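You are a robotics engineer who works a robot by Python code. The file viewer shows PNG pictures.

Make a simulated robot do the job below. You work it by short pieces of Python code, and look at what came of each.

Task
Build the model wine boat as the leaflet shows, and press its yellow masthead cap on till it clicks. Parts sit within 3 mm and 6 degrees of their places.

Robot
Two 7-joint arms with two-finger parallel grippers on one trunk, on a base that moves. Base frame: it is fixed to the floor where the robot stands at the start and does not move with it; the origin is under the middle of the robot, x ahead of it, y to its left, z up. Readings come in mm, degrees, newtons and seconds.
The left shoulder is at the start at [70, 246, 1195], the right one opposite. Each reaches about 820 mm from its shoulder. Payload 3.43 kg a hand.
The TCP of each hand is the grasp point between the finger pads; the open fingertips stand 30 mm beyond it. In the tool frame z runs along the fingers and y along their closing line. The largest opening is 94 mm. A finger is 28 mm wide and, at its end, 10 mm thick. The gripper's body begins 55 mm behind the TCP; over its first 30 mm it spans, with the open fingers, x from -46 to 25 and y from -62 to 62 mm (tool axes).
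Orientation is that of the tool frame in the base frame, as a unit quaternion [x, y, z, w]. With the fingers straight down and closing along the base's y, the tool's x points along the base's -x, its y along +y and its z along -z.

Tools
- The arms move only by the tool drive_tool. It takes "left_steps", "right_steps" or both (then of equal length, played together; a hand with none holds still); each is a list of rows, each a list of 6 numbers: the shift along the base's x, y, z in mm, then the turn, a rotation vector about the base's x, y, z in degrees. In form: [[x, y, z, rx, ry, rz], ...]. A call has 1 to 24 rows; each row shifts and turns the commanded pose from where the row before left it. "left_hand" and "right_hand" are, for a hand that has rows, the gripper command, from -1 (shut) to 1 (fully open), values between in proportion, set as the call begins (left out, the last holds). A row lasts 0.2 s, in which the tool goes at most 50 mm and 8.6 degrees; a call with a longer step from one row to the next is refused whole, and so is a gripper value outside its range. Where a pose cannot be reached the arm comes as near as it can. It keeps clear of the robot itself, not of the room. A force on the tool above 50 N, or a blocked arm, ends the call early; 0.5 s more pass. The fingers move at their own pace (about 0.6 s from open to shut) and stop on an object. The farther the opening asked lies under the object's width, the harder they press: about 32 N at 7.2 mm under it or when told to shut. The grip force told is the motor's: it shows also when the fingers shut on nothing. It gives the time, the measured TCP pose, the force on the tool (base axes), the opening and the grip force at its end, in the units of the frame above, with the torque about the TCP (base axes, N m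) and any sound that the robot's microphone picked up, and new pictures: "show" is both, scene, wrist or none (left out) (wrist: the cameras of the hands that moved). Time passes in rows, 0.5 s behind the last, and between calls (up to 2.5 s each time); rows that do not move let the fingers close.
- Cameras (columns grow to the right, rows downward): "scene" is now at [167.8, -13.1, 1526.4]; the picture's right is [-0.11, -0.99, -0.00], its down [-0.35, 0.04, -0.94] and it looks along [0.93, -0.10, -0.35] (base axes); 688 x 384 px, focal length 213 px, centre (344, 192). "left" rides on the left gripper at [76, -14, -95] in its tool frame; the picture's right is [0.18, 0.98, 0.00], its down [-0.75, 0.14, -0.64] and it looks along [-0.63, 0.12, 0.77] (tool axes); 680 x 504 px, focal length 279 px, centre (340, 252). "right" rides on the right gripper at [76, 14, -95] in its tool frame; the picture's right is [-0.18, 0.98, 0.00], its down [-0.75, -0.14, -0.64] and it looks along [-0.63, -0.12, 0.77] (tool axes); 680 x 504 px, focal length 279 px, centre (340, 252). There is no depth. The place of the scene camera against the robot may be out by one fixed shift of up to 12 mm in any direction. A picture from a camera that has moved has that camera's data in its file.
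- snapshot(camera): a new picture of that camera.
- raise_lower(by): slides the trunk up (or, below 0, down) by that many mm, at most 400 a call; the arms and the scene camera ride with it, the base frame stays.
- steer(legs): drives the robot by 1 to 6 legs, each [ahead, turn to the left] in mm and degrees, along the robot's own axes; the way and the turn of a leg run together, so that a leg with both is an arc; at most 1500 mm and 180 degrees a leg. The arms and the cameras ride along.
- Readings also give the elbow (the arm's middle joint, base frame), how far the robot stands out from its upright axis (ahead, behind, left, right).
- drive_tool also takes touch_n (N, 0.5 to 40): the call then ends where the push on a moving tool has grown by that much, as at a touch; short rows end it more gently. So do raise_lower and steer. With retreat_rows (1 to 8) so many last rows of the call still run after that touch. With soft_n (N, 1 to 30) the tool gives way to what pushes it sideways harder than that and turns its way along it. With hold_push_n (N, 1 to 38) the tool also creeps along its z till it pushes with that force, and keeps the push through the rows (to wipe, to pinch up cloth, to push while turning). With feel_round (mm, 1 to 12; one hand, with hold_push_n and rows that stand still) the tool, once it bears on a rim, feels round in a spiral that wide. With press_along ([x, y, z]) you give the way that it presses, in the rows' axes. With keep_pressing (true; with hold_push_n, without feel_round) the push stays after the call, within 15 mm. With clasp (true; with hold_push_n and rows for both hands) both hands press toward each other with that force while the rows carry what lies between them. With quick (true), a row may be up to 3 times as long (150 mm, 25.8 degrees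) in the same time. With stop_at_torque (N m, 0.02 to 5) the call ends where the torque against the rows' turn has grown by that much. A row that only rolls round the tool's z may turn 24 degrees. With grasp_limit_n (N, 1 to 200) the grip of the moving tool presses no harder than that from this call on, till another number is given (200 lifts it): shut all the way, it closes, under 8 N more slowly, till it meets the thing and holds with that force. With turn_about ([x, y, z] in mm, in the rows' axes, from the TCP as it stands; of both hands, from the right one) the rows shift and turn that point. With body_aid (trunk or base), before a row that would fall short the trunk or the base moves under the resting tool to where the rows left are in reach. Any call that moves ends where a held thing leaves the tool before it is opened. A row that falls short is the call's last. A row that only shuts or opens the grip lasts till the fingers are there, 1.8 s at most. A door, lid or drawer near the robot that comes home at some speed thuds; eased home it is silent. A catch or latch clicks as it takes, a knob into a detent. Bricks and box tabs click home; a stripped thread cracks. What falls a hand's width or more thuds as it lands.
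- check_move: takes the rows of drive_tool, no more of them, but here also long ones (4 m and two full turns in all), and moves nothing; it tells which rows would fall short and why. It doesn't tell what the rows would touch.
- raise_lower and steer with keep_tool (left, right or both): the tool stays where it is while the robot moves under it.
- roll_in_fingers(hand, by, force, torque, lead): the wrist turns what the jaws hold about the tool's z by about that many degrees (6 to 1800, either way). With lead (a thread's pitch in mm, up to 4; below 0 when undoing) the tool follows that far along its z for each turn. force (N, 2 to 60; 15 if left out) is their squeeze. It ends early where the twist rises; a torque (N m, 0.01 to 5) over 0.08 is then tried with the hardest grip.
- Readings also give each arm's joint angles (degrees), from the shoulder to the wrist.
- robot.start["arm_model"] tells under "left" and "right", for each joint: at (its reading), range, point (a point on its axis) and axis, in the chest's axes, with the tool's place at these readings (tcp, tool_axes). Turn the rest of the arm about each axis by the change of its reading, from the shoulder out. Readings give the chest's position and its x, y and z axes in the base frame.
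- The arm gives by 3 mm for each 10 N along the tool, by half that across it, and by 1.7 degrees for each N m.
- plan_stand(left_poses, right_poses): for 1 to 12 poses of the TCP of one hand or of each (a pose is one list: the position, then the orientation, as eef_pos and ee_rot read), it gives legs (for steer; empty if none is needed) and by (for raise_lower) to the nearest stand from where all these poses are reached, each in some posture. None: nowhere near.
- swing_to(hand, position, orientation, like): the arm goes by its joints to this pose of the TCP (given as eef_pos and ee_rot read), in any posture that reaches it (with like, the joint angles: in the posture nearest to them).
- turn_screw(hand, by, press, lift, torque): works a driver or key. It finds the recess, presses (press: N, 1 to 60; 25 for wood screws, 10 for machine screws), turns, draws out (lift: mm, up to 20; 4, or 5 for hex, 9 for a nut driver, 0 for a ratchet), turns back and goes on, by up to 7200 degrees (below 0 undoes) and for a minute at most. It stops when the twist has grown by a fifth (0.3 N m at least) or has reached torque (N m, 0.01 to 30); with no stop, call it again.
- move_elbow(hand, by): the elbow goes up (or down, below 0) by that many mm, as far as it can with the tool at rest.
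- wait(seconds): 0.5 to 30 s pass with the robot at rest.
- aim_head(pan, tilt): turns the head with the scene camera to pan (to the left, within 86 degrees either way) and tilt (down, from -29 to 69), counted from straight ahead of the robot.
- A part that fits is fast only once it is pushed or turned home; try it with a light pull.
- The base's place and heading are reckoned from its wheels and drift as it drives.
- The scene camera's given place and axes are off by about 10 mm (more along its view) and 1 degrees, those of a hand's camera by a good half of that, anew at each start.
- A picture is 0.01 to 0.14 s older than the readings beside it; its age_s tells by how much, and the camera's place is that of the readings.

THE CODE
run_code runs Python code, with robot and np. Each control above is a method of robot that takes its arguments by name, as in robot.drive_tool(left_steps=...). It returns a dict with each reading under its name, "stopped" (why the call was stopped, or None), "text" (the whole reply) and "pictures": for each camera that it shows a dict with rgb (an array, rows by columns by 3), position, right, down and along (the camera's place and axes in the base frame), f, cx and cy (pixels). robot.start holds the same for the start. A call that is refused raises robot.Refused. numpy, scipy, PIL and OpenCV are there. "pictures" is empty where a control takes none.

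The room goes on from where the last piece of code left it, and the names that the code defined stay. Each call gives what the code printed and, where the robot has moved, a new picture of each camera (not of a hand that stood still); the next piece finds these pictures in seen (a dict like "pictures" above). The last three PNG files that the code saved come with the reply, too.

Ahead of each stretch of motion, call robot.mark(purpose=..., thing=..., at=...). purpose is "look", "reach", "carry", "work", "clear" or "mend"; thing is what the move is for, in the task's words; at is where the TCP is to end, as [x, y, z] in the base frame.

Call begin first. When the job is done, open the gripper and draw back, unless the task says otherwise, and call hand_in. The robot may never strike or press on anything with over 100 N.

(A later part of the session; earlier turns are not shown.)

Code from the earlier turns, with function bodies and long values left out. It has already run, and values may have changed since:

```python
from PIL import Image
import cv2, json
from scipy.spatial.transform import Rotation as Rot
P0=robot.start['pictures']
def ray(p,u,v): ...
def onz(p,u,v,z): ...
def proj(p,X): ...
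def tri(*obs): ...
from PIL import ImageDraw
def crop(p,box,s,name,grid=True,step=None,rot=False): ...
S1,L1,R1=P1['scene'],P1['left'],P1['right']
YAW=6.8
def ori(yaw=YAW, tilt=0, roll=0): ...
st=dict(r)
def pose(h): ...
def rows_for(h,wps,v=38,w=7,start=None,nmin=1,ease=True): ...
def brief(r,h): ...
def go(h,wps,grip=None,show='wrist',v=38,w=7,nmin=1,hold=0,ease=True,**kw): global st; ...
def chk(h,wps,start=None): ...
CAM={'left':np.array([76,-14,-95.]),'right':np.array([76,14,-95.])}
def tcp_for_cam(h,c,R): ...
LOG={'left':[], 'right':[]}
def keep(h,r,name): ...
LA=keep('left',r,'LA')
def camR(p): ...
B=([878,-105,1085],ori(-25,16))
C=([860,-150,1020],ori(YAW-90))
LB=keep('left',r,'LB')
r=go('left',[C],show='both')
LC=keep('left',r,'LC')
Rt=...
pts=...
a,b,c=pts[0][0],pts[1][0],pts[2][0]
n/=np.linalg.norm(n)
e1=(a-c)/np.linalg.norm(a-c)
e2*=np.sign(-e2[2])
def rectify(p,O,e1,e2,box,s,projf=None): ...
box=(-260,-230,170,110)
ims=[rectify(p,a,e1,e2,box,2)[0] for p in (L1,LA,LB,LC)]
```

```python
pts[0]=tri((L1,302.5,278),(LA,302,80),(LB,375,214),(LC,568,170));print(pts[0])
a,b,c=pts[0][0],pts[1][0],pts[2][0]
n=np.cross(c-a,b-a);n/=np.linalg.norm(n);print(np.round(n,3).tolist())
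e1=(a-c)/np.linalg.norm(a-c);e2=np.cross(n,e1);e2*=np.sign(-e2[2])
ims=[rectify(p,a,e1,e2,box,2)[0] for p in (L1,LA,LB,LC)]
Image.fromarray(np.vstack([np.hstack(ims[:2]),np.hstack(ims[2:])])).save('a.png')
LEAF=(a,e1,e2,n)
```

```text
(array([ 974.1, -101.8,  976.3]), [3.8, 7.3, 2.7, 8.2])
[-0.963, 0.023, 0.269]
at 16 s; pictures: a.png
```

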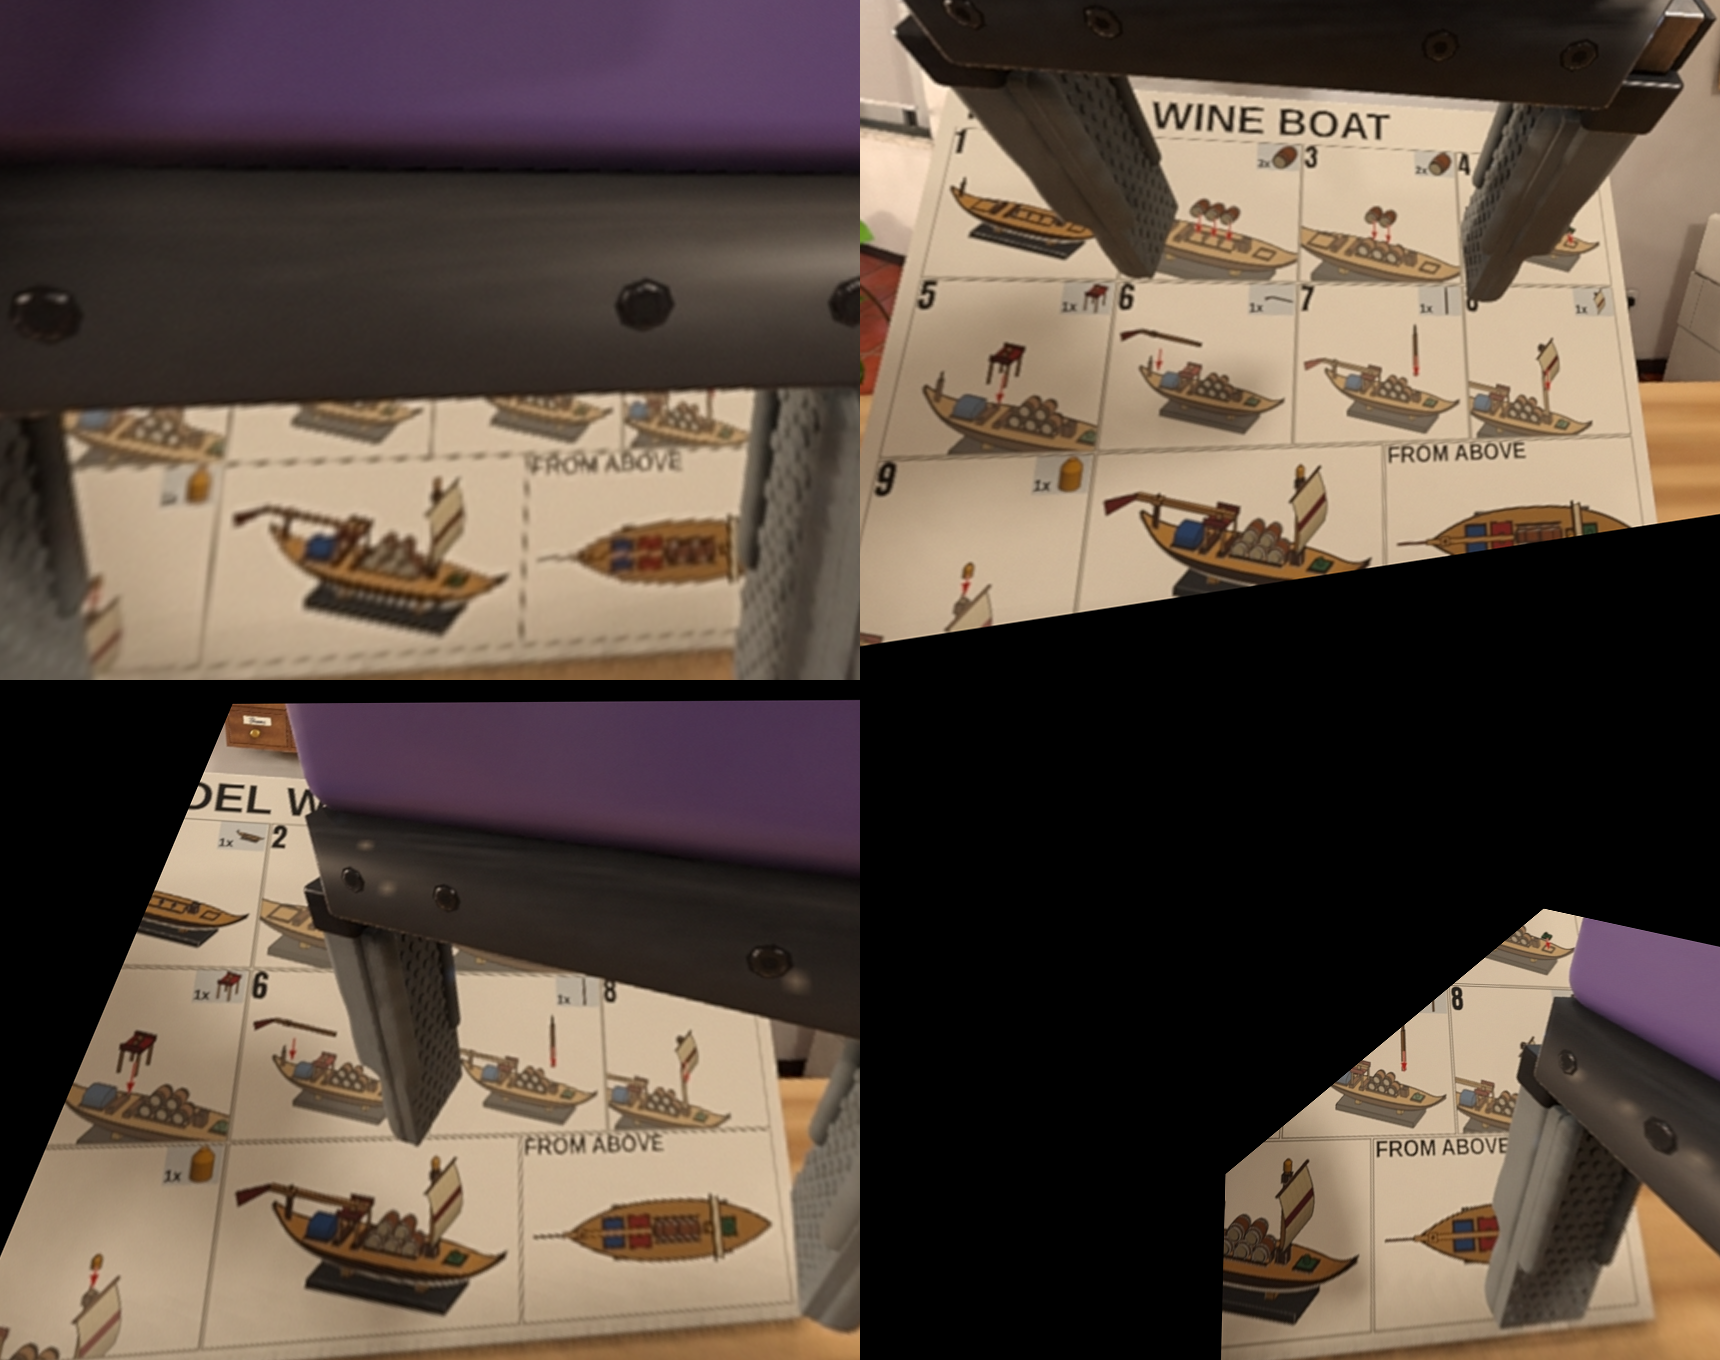

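```python
from scipy.optimize import least_squares
c_,s_=np.cos(np.radians(YAW)),np.sin(np.radians(YAW))
EX=np.array([c_,s_,0]);EY=np.array([-s_,c_,0]);EZ=np.array([0,0,1.])
O=np.array([990,-105,962.]);e1=-EY;e2=-(EZ*np.cos(np.radians(27))+EX*np.sin(np.radians(27)))
# gripper masks (open fingers)
def gmask(h):
    m=np.full((504,680),255,np.uint8)
    if h=='left': poly=[(0,504),(60,380),(65,330),(90,285),(120,260),(180,185),(215,158),(248,160),(250,245),(225,283),(415,303),(410,235),(425,192),(452,194),(480,228),(525,300),(558,315),(560,360),(580,400),(650,504)]
    else: poly=[(50,504),(100,415),(105,380),(135,315),(190,240),(225,198),(255,198),(273,240),(255,315),(455,292),(432,240),(430,165),(465,158),(500,188),(560,260),(600,290),(600,385),(660,504)]
    cv2.fillPoly(m,[np.array(poly,np.int32)],0);return m
GM={h:gmask(h) for h in ('left','right')}
def rect2(p,h,O,e1,e2,box,s,projf=None):
    im,uv=rectify(p,O,e1,e2,box,s,projf)
    m=cv2.remap(GM[h] if h in GM else np.full(p['rgb'].shape[:2],255,np.uint8),uv[...,0],uv[...,1],cv2.INTER_NEAREST)
    return im,uv,m
box=(-300,-220,160,100)
views=[('L1',L1,'left'),('LA',LA,'left'),('LB',LB,'left'),('LC',LC,'left'),('R1',R1,'right')]
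RC={n:rect2(p,h,O,e1,e2,box,2) for n,p,h in views}
sift=cv2.SIFT_create(contrastThreshold=0.01)
KP={n:sift.detectAndCompute(cv2.cvtColor(v[0],cv2.COLOR_RGB2GRAY),cv2.erode(v[2],np.ones((9,9)))) for n,v in RC.items()}
Hs={'LB':np.eye(3)}
for n in ('L1','LA','LC','R1'):
    k1,d1=KP['LB'];k2,d2=KP[n]
    ms=cv2.BFMatcher().knnMatch(d1,d2,k=2)
    g=[m for m,m2 in ms if m.distance<0.85*m2.distance and np.linalg.norm(np.subtract(k1[m.queryIdx].pt,k2[m.trainIdx].pt))<80]
    A_=np.float32([k1[m.queryIdx].pt for m in g]);B_=np.float32([k2[m.trainIdx].pt for m in g])
    H,inl=cv2.findHomography(A_,B_,cv2.RANSAC,2.5);print(n,len(g),inl.sum());Hs[n]=H
sz=RC['LB'][0].shape[1::-1]
W={n:[cv2.warpPerspective(x,Hs[n],sz,flags=cv2.WARP_INVERSE_MAP|cv2.INTER_LINEAR) for x in RC[n]] for n in RC}
Image.fromarray(np.vstack([np.hstack([W['L1'][0],W['LA'][0]]),np.hstack([W['LB'][0],W['LC'][0]]),np.hstack([W['R1'][0],W['R1'][0]*0])])).save('a.png')
```

```text
L1 155 97
LA 450 418
LC 161 118
R1 134 96
at 16 s; pictures: a.png
```

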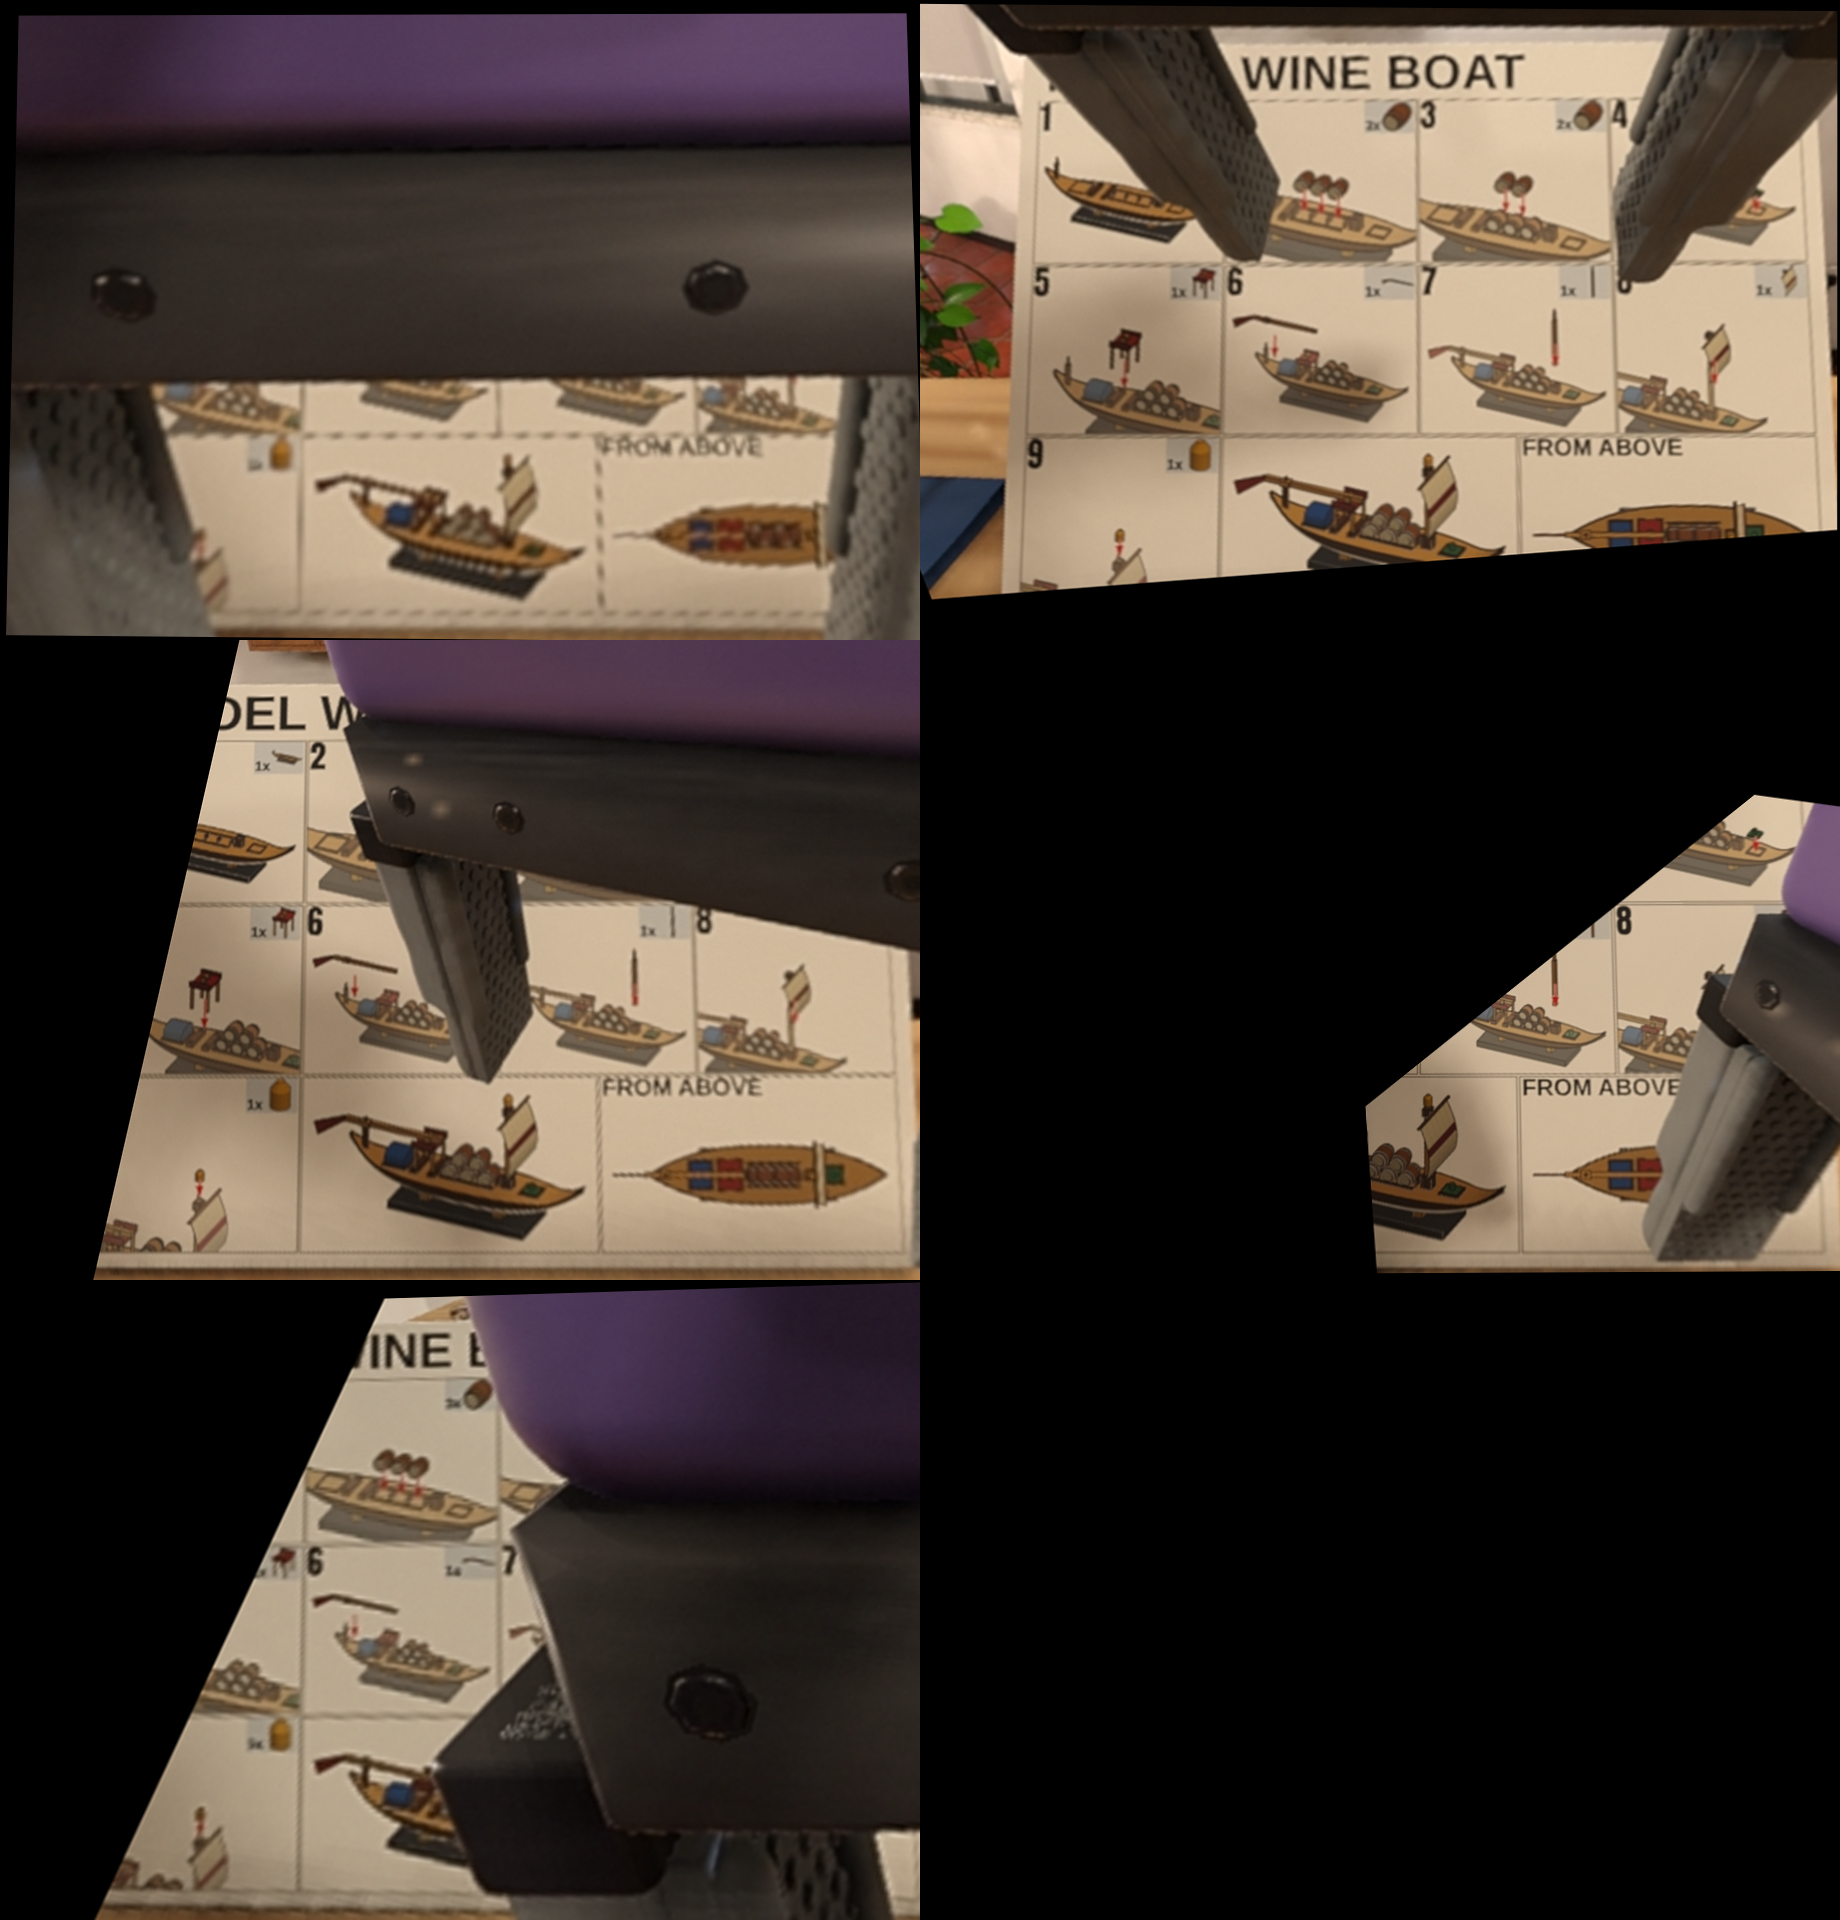

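```python
def ncc_tracks(W,refs,half=14,srch=7,minq=0.85,maxc=250,mind=16):
    G={n:cv2.GaussianBlur(cv2.cvtColor(W[n][0],cv2.COLOR_RGB2GRAY).astype(np.float32),(0,0),1.5) for n in W}
    Mk={n:cv2.erode((W[n][2]>250).astype(np.uint8),np.ones((2*(half+srch)+1,)*2),borderValue=0) for n in W}
    tracks=[];used=np.ones_like(Mk[refs[0]])
    for ref in refs:
        cs=cv2.goodFeaturesToTrack(G[ref],maxc,0.03,mind,mask=Mk[ref]*used,blockSize=13)
        if cs is None: continue
        for x,y in cs[:,0].astype(int):
            T=G[ref][y-half:y+half+1,x-half:x+half+1];tr={ref:W[ref][1][y,x].astype(float)}
            for n in W:
                if n==ref or not Mk[n][y,x]: continue
                c=cv2.matchTemplate(G[n][y-half-srch:y+half+srch+1,x-half-srch:x+half+srch+1],T,cv2.TM_CCOEFF_NORMED)
                j,i=np.unravel_index(c.argmax(),c.shape)
                if c.max()<minq or min(i,j)==0 or max(i,j)==2*srch: continue
                dx=.5*(c[j,i-1]-c[j,i+1])/(c[j,i-1]-2*c[j,i]+c[j,i+1]);dy=.5*(c[j-1,i]-c[j+1,i])/(c[j-1,i]-2*c[j,i]+c[j+1,i])
                xx,yy=x+i-srch+dx,y+j-srch+dy
                tr[n]=np.array([cv2.getRectSubPix(np.ascontiguousarray(W[n][1][...,k]),(1,1),(float(xx),float(yy)))[0,0] for k in (0,1)],float)
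            if len(tr)>1: tracks.append(tr);cv2.circle(used,(int(x),int(y)),mind,0,-1)
    return tracks
for n in W:
    W[n][2][:, :110]=0; W[n][2][:,900:]=0; W[n][2][625:]=0
TR=ncc_tracks(W,['LB','LA'],mind=24)
print(len(TR),{n:sum(n in t for t in TR) for n in W})
V={n:(p,h) for n,p,h in views}
def corr(p,c,d=None):
    R=camR(p);U,_,Vt=np.linalg.svd(R);R=U@Vt
    pos=np.array(p['position'],float)+R@c[:3];R2=R@Rot.from_rotvec(c[3:6],degrees=True).as_matrix()
    if d is not None: pos=pos+d[:3];R2=Rot.from_rotvec(d[3:],degrees=True).as_matrix()@R2
    q=dict(p);q.update(position=pos,right=R2[:,0],down=R2[:,1],along=R2[:,2],f=p['f']*(1+c[6]),k1=c[7],cx=p['cx']-0.5,cy=p['cy']-0.5);return q
def projd(p,X):
    X=np.array(X,float)-p['position'];z=X@p['along'];x=X@p['right']/z;y=X@p['down']/z
    k=1+p.get('k1',0)*(x*x+y*y)
    return np.stack([p['cx']+p['f']*x*k,p['cy']+p['f']*y*k],-1)
names=list(V)
def ba(sp=0.5,sr=0.1,sf=0.01,sk=0.02):
    X0=[]
    for t in TR:
        n=next(iter(t));o,d=ray(V[n][0],*t[n]);nn=np.cross(e1,e2);X=o+d*((O-o)@nn)/(d@nn);X0.append([(X-O)@e1,(X-O)@e2])
    idx={n:[i for i,t in enumerate(TR) if n in t] for n in names};ob={n:np.array([TR[i][n] for i in idx[n]]) for n in names}
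    def f(x):
        cal={'left':x[:8],'right':x[8:16]};pl=x[16:19];D=x[19:19+6*len(names)].reshape(-1,6);P=x[19+6*len(names):].reshape(-1,2)
        X=O+P[:,:1]*e1+P[:,1:]*e2+(pl[0]+P[:,:1]*pl[1]+P[:,1:]*pl[2])*np.cross(e1,e2)
        res=[((projd(corr(V[n][0],cal[V[n][1]],D[i]),X[idx[n]])-ob[n])/0.3).ravel() for i,n in enumerate(names)]
        return np.concatenate(res+[(D/([sp]*3+[sr]*3)).ravel()]+[c/([4]*3+[0.6]*3+[sf,sk]) for c in cal.values()])
    s=least_squares(f,np.r_[np.zeros(19+6*len(names)),np.ravel(X0)],loss='soft_l1',x_scale='jac')
    x=s.x;print('cost',round(s.cost,1),'rms px',round(float(np.sqrt(np.mean(f(x)[:-16-6*len(names)]**2))*0.3),3))
    print(np.round(x[:8],3).tolist(),np.round(x[8:16],3).tolist(),np.round(x[16:19],3).tolist());print(np.array2string(x[19:19+6*len(names)].reshape(-1,6),precision=2))
    return x
x=ba();x=ba(sf=1e-5,sk=1e-5);x=ba(2,0.4)
```

```text
89 {'L1': 33, 'LA': 74, 'LB': 74, 'LC': 23, 'R1': 36}
cost 13.7 rms px 0.065
[2.658, 2.527, -4.156, -0.357, -0.113, 0.783, -0.003, -0.001] [-3.272, 0.543, -0.956, -0.277, -0.53, 0.266, -0.001, 0.0] [3.336, -0.003, -0.05]
[[ 0.13  0.01 -0.09  0.   -0.   -0.03]
 [-0.07  0.17 -0.11  0.04  0.02 -0.01]
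 [-0.14 -0.18  0.32 -0.05 -0.02  0.01]
 [ 0.09  0.04 -0.09  0.   -0.01  0.02]
 [-0.01 -0.04  0.02 -0.   -0.01 -0.01]]
cost 13.9 rms px 0.065
[2.571, 2.666, -4.848, -0.349, -0.095, 0.77, -0.0, -0.0] [-2.026, 0.734, -0.911, -0.278, -0.545, 0.277, -0.0, 0.0] [2.708, -0.002, -0.049]
[[ 0.13 -0.   -0.06  0.   -0.01 -0.03]
 [-0.07  0.2  -0.15  0.04  0.03 -0.02]
 [-0.15 -0.2   0.34 -0.04 -0.02  0.02]
 [ 0.09  0.03 -0.1   0.   -0.01  0.02]
 [-0.   -0.03  0.02 -0.   -0.01 -0.01]]
cost 11.9 rms px 0.064
[2.154, 1.516, -2.553, -0.242, 0.041, 0.57, -0.002, -0.001] [-2.22, 0.837, 0.11, -0.129, -0.328, 0.104, 0.001, 0.001] [3.043, -0.002, -0.054]
[[ 1.1   0.16 -0.41  0.   -0.02 -0.09]
 [-1.09  0.29 -0.35  0.18  0.07  0.01]
 [-0.38  0.08  0.51 -0.02 -0.03  0.01]
 [ 0.23 -0.04  0.14 -0.09 -0.03  0.04]
 [ 0.14 -0.51  0.11 -0.07 -0.05 -0.12]]
at 16 s; pictures: none, as the robot has not moved
```

```python
x=ba(sp=0.3,sr=0.05,sf=1e-5,sk=1e-5)
CAL={'left':x[:8].copy(),'right':x[8:16].copy()}
for h in CAL: CAL[h][6:]=0
def nomR(h):
    a=np.radians(10.5)*(1 if h=='left' else -1);b=np.radians(40)
    rt=np.array([np.sin(a),np.cos(a),0]);al=np.array([-np.sin(b)*np.cos(a),np.sin(b)*np.sin(a),np.cos(b)])
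    return np.stack([rt,np.cross(al,rt),al],1)
def toolpose(p,h):
    R=Rot.from_matrix(camR(p)@nomR(h).T);return np.array(p['position'])-R.apply(CAM[h]),R
def toolcam(h):
    R=nomR(h);return corr(dict(position=CAM[h],right=R[:,0],down=R[:,1],along=R[:,2],f=279.4,cx=340.,cy=252.),CAL[h])
for p in (LA,LB,LC): print(toolpose(p,'left')[0],p['tcp'])
print(toolpose(seen['left'],'left')[0])
print(toolcam('left')['position'],toolcam('right')['position'])
def overlay(p,box,s,name,pts=(),lines=(),grid=True,step=None):
    crop(p,box,s,name,grid,step);im=Image.open(name);d=ImageDraw.Draw(im)
    T=lambda q:((q[0]-box[0]+.5)*s,(q[1]-box[1]+.5)*s)
    for q in pts:
        X,Y=T(q);d.line([(X-5,Y),(X+5,Y)],fill=(0,255,0));d.line([(X,Y-5),(X,Y+5)],fill=(0,255,0))
    for l in lines: d.line([T(q) for q in l],fill=(0,255,0))
    im.save(name)
def fing(w): return [np.array([[14,s*w/2,-30],[14,s*w/2,30],[-14,s*w/2,30],[-14,s*w/2,-30]]) for s in (-1,1)]+[np.array([[0,s*w/2,-30],[0,s*w/2,30]]) for s in (-1,1)]
overlay(LC,(150,140,530,320),5,'a.png',lines=[projd(toolcam('left'),l) for l in fing(94)])
overlay(R1,(170,140,550,320),5,'b.png',lines=[projd(toolcam('right'),l) for l in fing(94)])
```

```text
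cost 15.2 rms px 0.067
[2.789, 2.515, -5.021, -0.383, -0.146, 0.8, 0.0, -0.0] [-2.097, 0.306, -1.044, -0.321, -0.566, 0.303, -0.0, 0.0] [2.896, -0.003, -0.048]
[[ 0.05  0.01 -0.03  0.01  0.   -0.01]
 [-0.01  0.16 -0.13  0.02  0.02 -0.01]
 [-0.09 -0.2   0.32 -0.04 -0.01  0.01]
 [ 0.05  0.03 -0.07  0.01 -0.    0.  ]
 [-0.   -0.01  0.01 -0.   -0.   -0.  ]]
[ 903.8  -63.6 1133. ] [ 904.8  -64.6 1132.1]
[ 876.3 -104.3 1084.8] [ 878.  -104.6 1084.9]
[ 856.4 -147.8 1019.6] [ 859.9 -148.9 1019.6]
[ 856.4 -147.8 1019.6]
[  77.8  -11.5 -100.5] [ 76.8  12.  -96. ]
at 16 s; pictures: a.png, b.png
```

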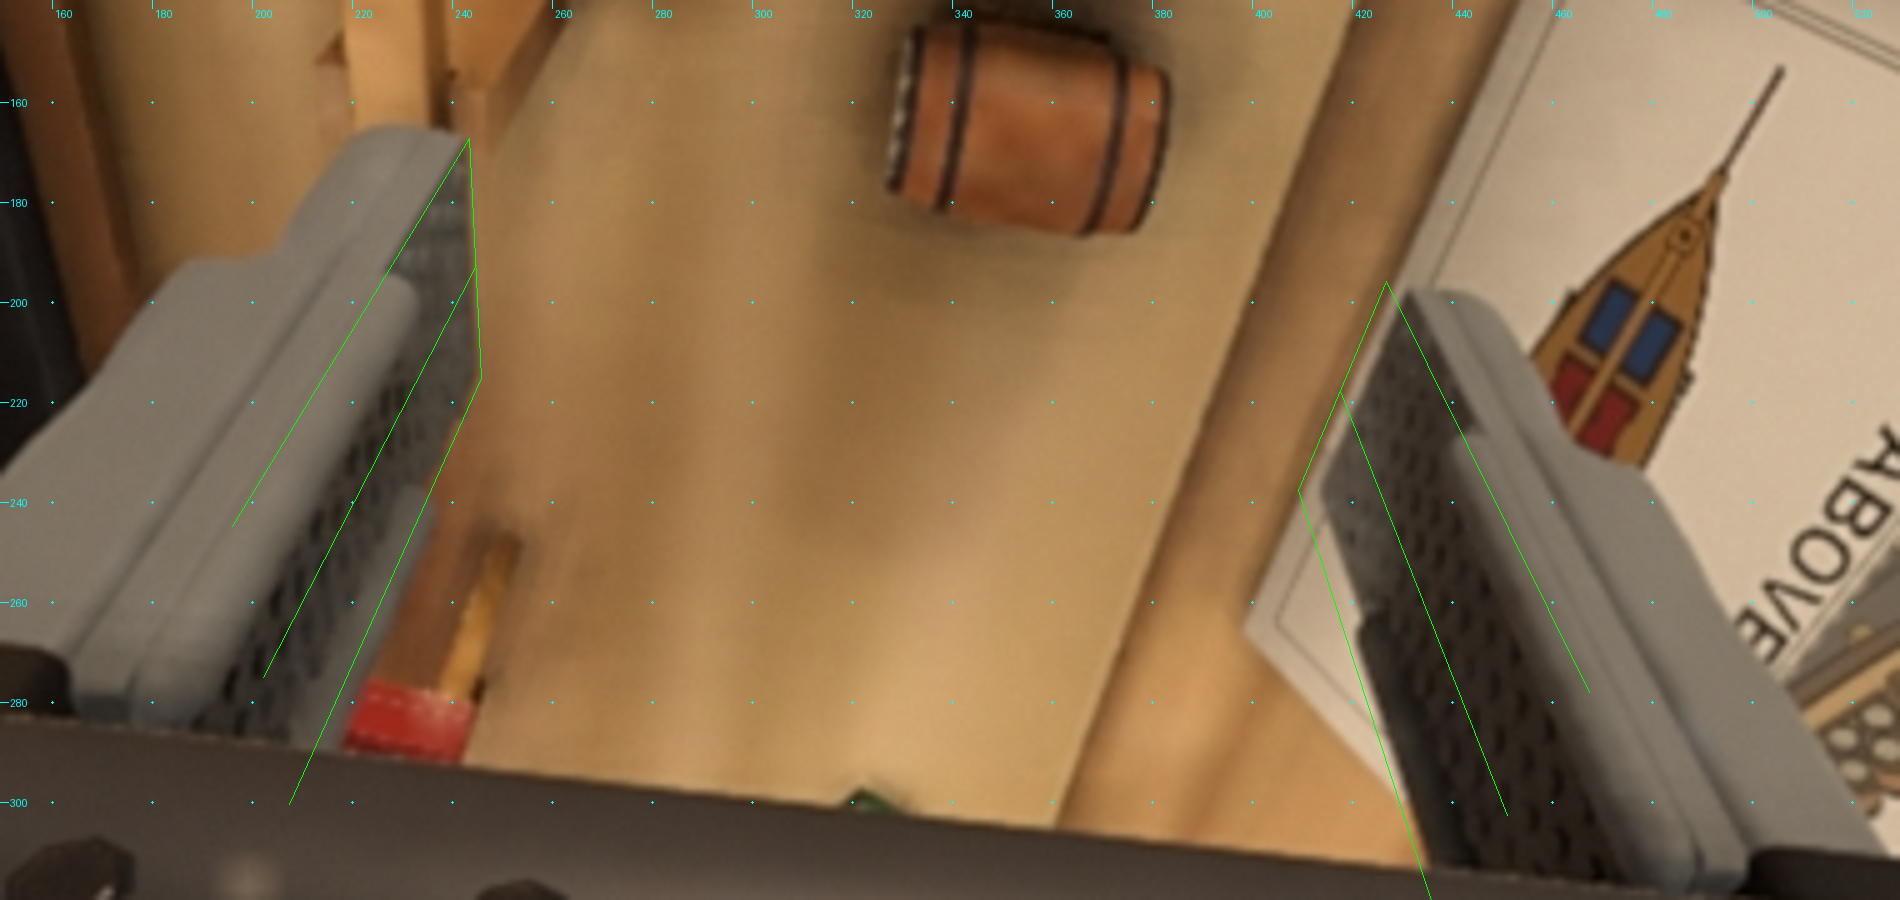

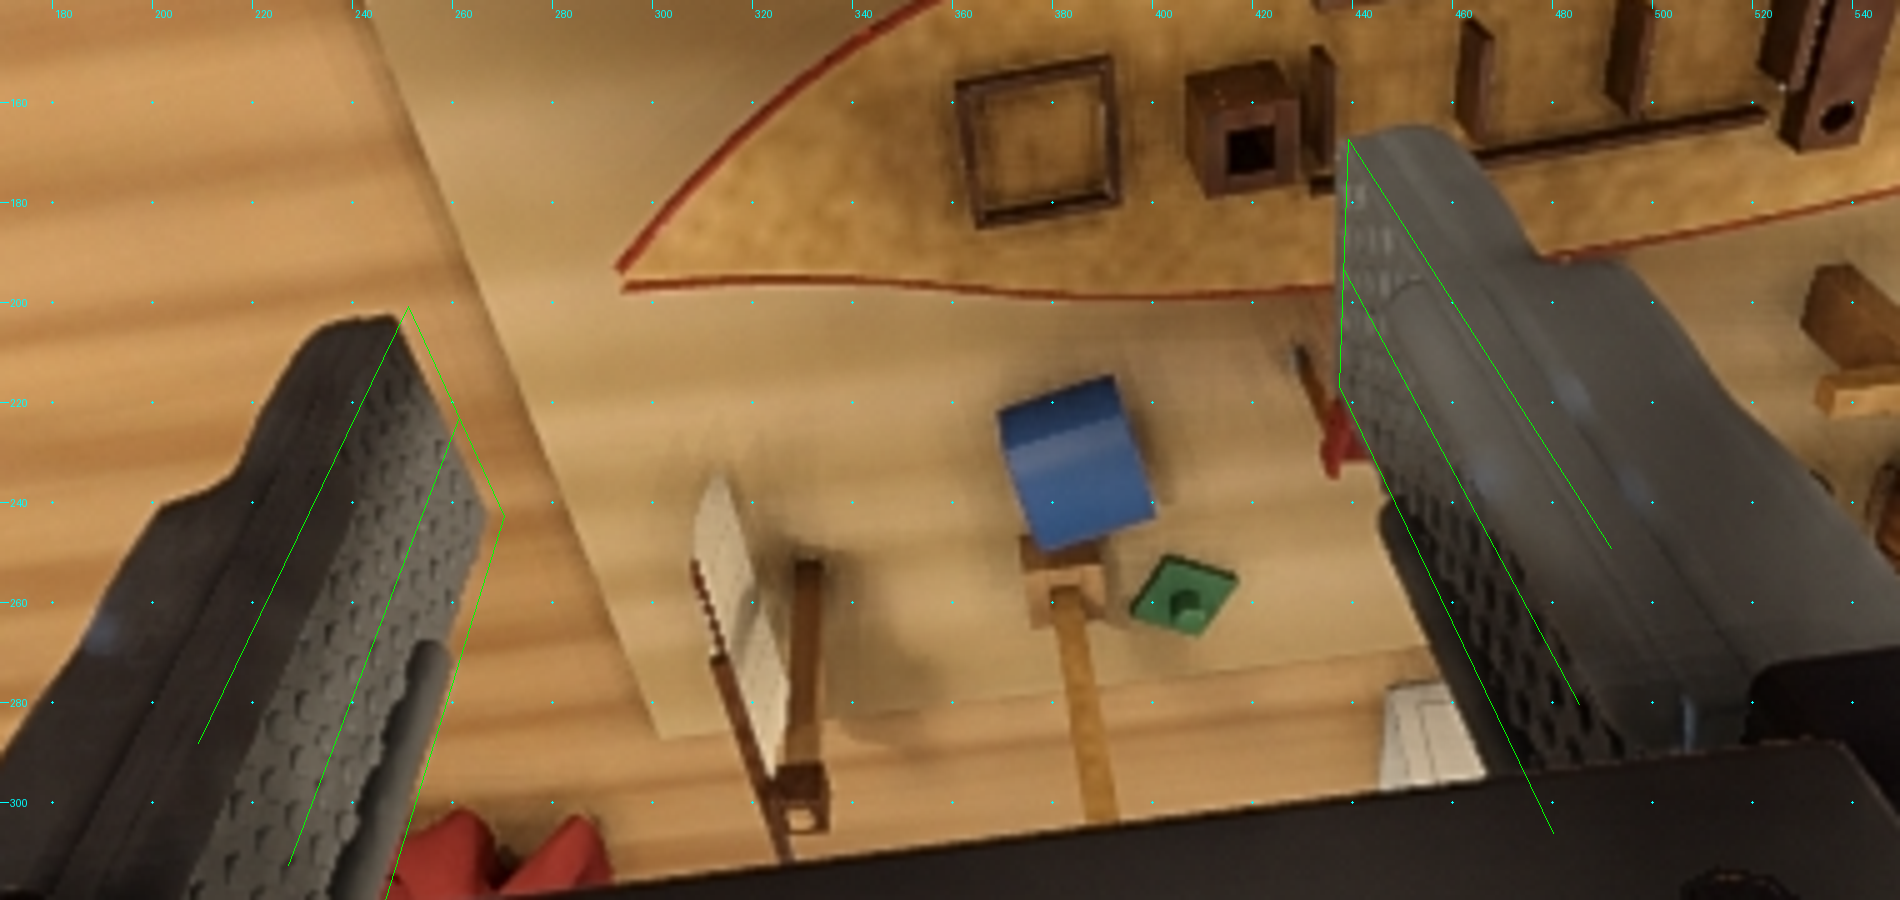

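```python
Vs=dict(V)
tc={'L1':[739.3,-118.2,1181.1],'R1':[627.6,-452.9,1185.3],'LA':LA['tcp'],'LB':LB['tcp'],'LC':LC['tcp']}
for n in V:
    p,h=V[n];t,Rr=toolpose(p,h);print(n,t-np.array(tc[n]));q=dict(p);q['position']=np.array(tc[n])+Rr.apply(CAM[h]);V[n]=(q,h)
x2=ba(sp=0.3,sr=0.05,sf=1e-5,sk=1e-5)
V=Vs
for h in ('left','right'): print(toolpose(P0[h],h)[0]-robot.start[h+'_eef_pos'])
print(st['text'])
```

```text
L1 [-2.1  0.5  0.9]
LA [-1.   1.   0.9]
LB [-1.7  0.3 -0.1]
LC [-3.5  1.1  0. ]
R1 [-0.4  0.2 -1.3]
cost 14.6 rms px 0.066
[1.136, 2.419, -3.603, -0.355, -0.161, 0.846, 0.0, -0.0] [-1.409, 0.84, 0.58, -0.211, -0.772, 0.388, 0.0, 0.0] [3.879, -0.008, -0.05]
[[ 0.01  0.01  0.03  0.01 -0.   -0.01]
 [-0.07  0.22 -0.07  0.03  0.01 -0.01]
 [ 0.05 -0.33 -0.02 -0.05 -0.    0.01]
 [ 0.    0.05  0.06  0.01 -0.01  0.  ]
 [ 0.01 -0.01  0.   -0.   -0.   -0.  ]]
[-1.3  0.6  0.2]
[ 0.8 -0.1 -1.6]
time_s: 15.6
left_eef_pos: [859.9, -148.9, 1019.6]
left_ee_rot: [0.664, 0.748, -0.003, 0.003]
left_wrist_force: [0.0, -0.8, 0.3]
left_wrist_torque: [-0.03, -0.01, 0.05]
left_gripper_width: 94.1
left_finger_force: 0.1
left_joint angles: [106.6, -0.4, 60.7, 53.7, -31.0, -93.6, -15.7]
left_elbow: [590.0, 22.3, 1265.6]
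right_eef_pos: [627.6, -452.9, 1185.3]
right_ee_rot: [-0.061, 0.998, 0.001, 0.0]
right_wrist_force: [0.6, -1.0, 0.0]
right_wrist_torque: [-0.02, 0.01, -0.02]
right_gripper_width: 93.8
right_finger_force: 0.2
right_joint angles: [171.3, 73.3, 39.6, 130.6, -13.2, -124.2, 94.2]
right_elbow: [434.2, -738.6, 1292.2]
left joints allow a turn about the tool's z of: [170.0, -210.0]
trunk travel left (down, up): [-775.0, 65.0]
robot x, y, heading: [265.8, -232.0, 6.9]
stands out: [661.0, 272.0, 332.0, 571.0]
chest position: [263.6, -215.7, 1196.2]
chest axes: [[0.993, 0.1184, -0.0002], [-0.1184, 0.9928, -0.0172], [-0.0019, 0.0171, 0.9999]]
head pan, tilt: [0.0, 48.0]
at 16 s; pictures: none, as the robot has not moved
```

```python
def C_(p,h): return corr(p,CAL[h])
def cam(name):
    p,h=V[name];return C_(p,h)
def T(*obs): 
    X,e=tri(*[(cam(n),u,v) for n,u,v in obs]);return X,e
def wk(X): X=np.array(X,float);return np.stack([X@EX,X@EY,X[...,2]],-1)
def bs(a,b,z): return a*EX+b*EY+z*EZ
def cask_pts(c,yaw,Lc,re,rb,tilt=0):
    ax=Rot.from_euler('z',yaw,degrees=True).apply([np.cos(np.radians(tilt)),0,np.sin(np.radians(tilt))]);s=np.cross(EZ,ax);s/=np.linalg.norm(s);u=np.cross(ax,s)
    t=np.linspace(-1,1,11);a=np.linspace(0,2*np.pi,48,endpoint=False);r=rb-(rb-re)*t**2
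    return (np.array(c)+t[:,None,None]*Lc/2*ax+r[:,None,None]*(np.cos(a)[None,:,None]*s+np.sin(a)[None,:,None]*u))
def hull(p,X):
    uv=projd(p,X.reshape(-1,3)).astype(np.float32);H=cv2.convexHull(uv)[:,0];return np.vstack([H,H[:1]])
c1,e=T(('L1',285,190),('LB',285.2,76),('LC',355,165.5));print(c1,e,wk(c1))
c2,e=T(('L1',320,196),('LB',342.5,51),('LC',373,92),('R1',557,242));print(c2,e,wk(c2))
c3,e=T(('L1',354,201),('R1',591,237.5));print(c3,e,wk(c3))
def ovc(name,cs,box,s,fn,dims=(42,12.5,15)):
    p=cam(name);ls=[]
    for c in cs:
        X=cask_pts(c,YAW,*dims);ls+=[hull(p,X),projd(p,np.vstack([X[0],X[0][:1]]))]
    overlay(p,box,s,fn,lines=ls)
ovc('LC',[c1,c2,c3],(300,0,450,200),6,'a.png');ovc('LB',[c1,c2,c3],(240,0,450,120),7,'b.png');ovc('L1',[c1,c2,c3],(260,160,400,230),9,'c.png')
```

```text
[ 875.1 -157.   905.4] [0.2, 0.4, 0.4] [ 850.4 -259.5  905.4]
[ 869.7 -104.5  906.3] [0.3, 1.1, 0.8, 0.6] [ 851.2 -206.8  906.3]
[863.1 -52.8 907.2] [0.6, 0.6] [ 850.8 -154.6  907.2]
at 16 s; pictures: a.png, b.png, c.png
```

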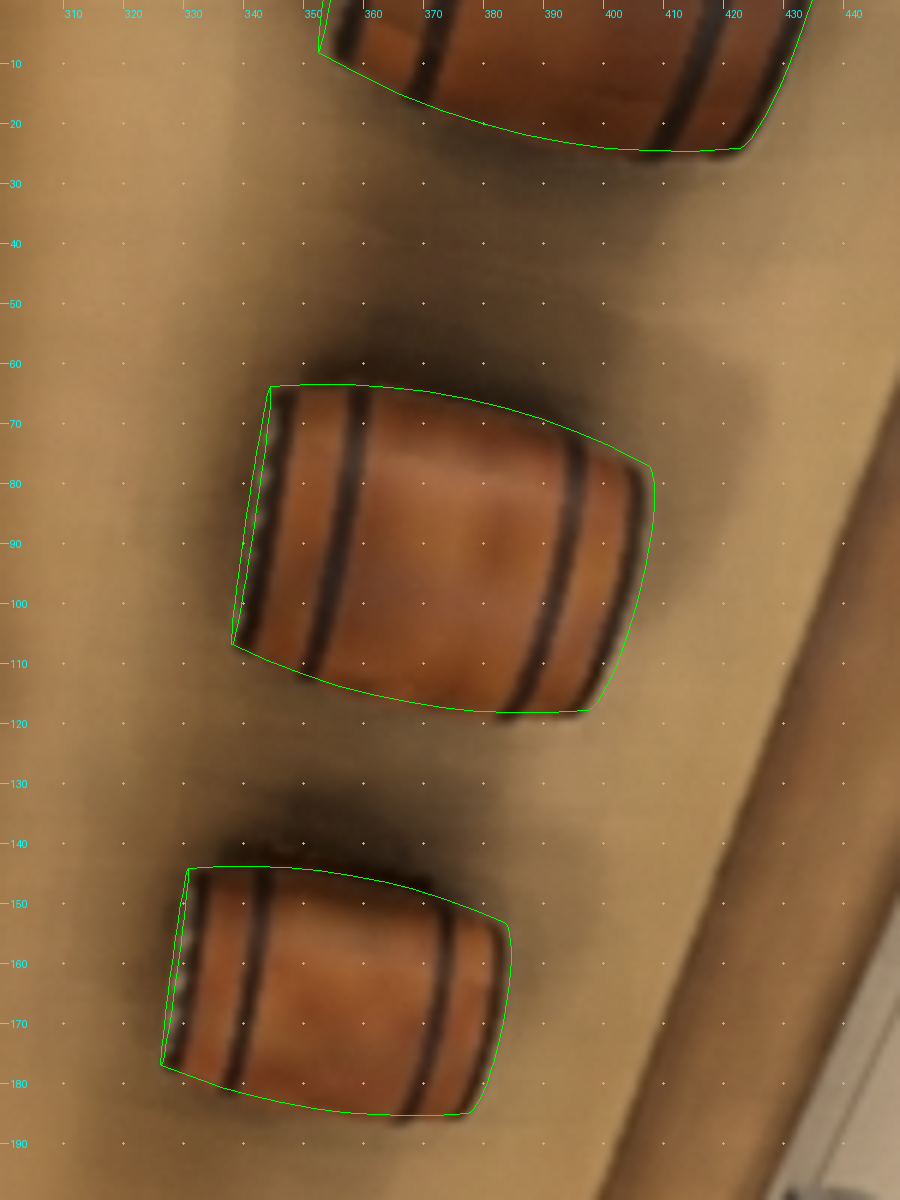

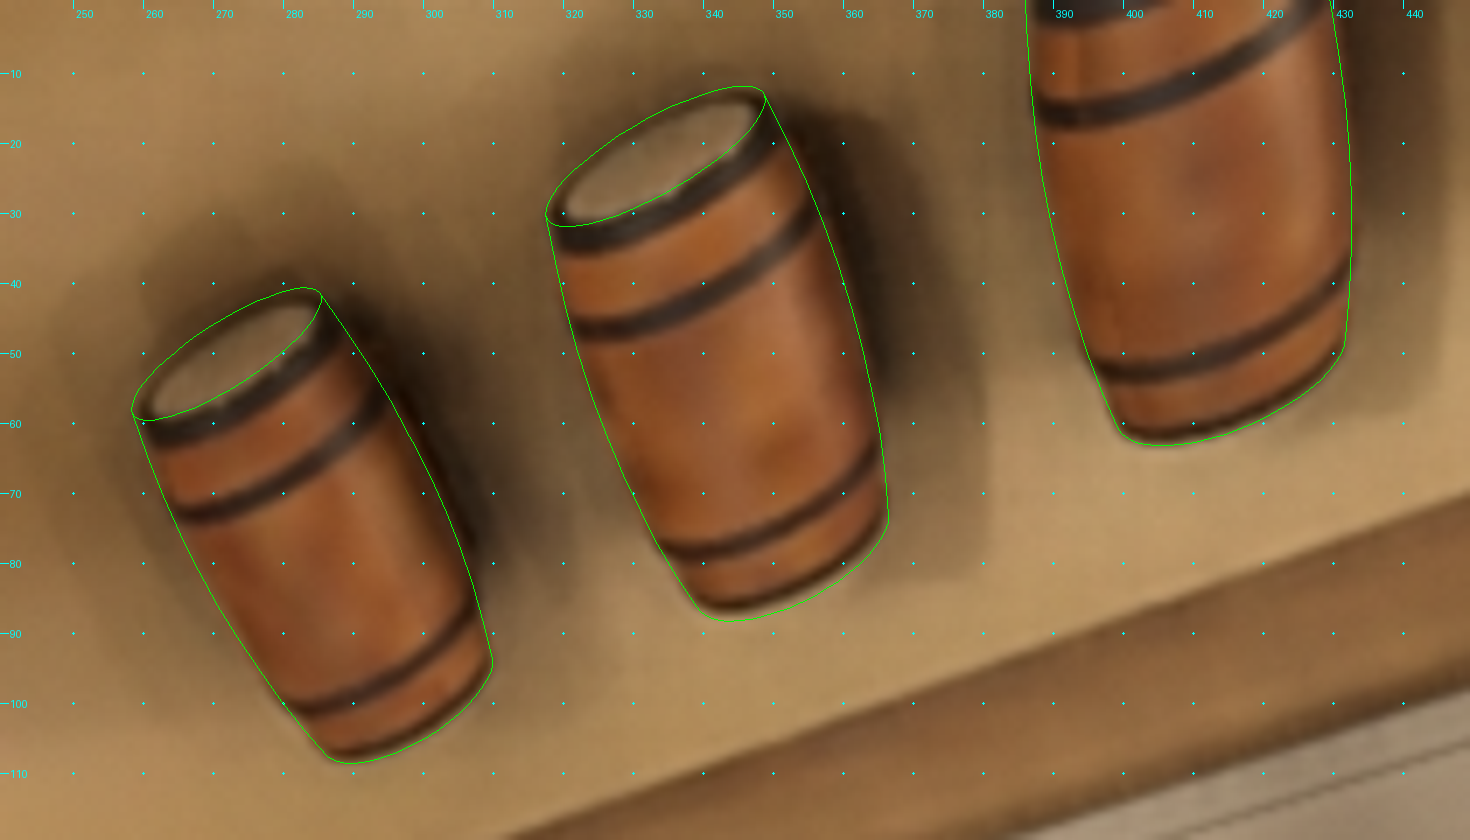

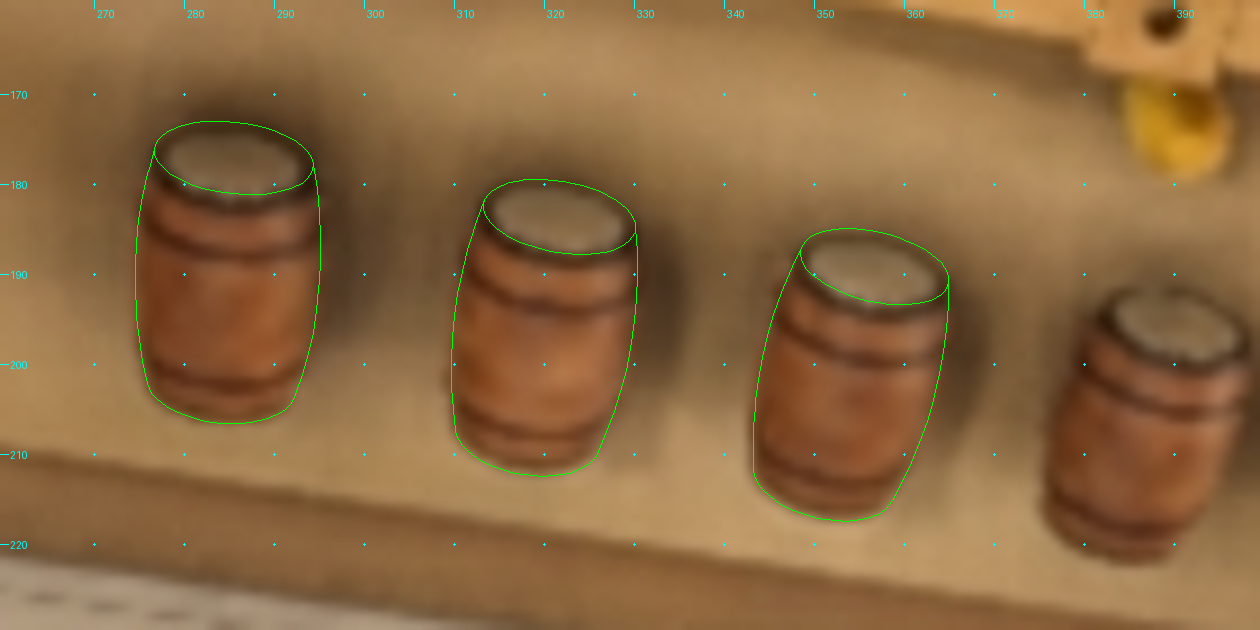

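```python
crop(LC,(0,140,130,380),6,'a.png')
crop(L1,(100,0,440,80),5.5,'b.png')
crop(R1,(510,85,660,180),10,'c.png')
```

```text
at 16 s; pictures: a.png, b.png, c.png
```

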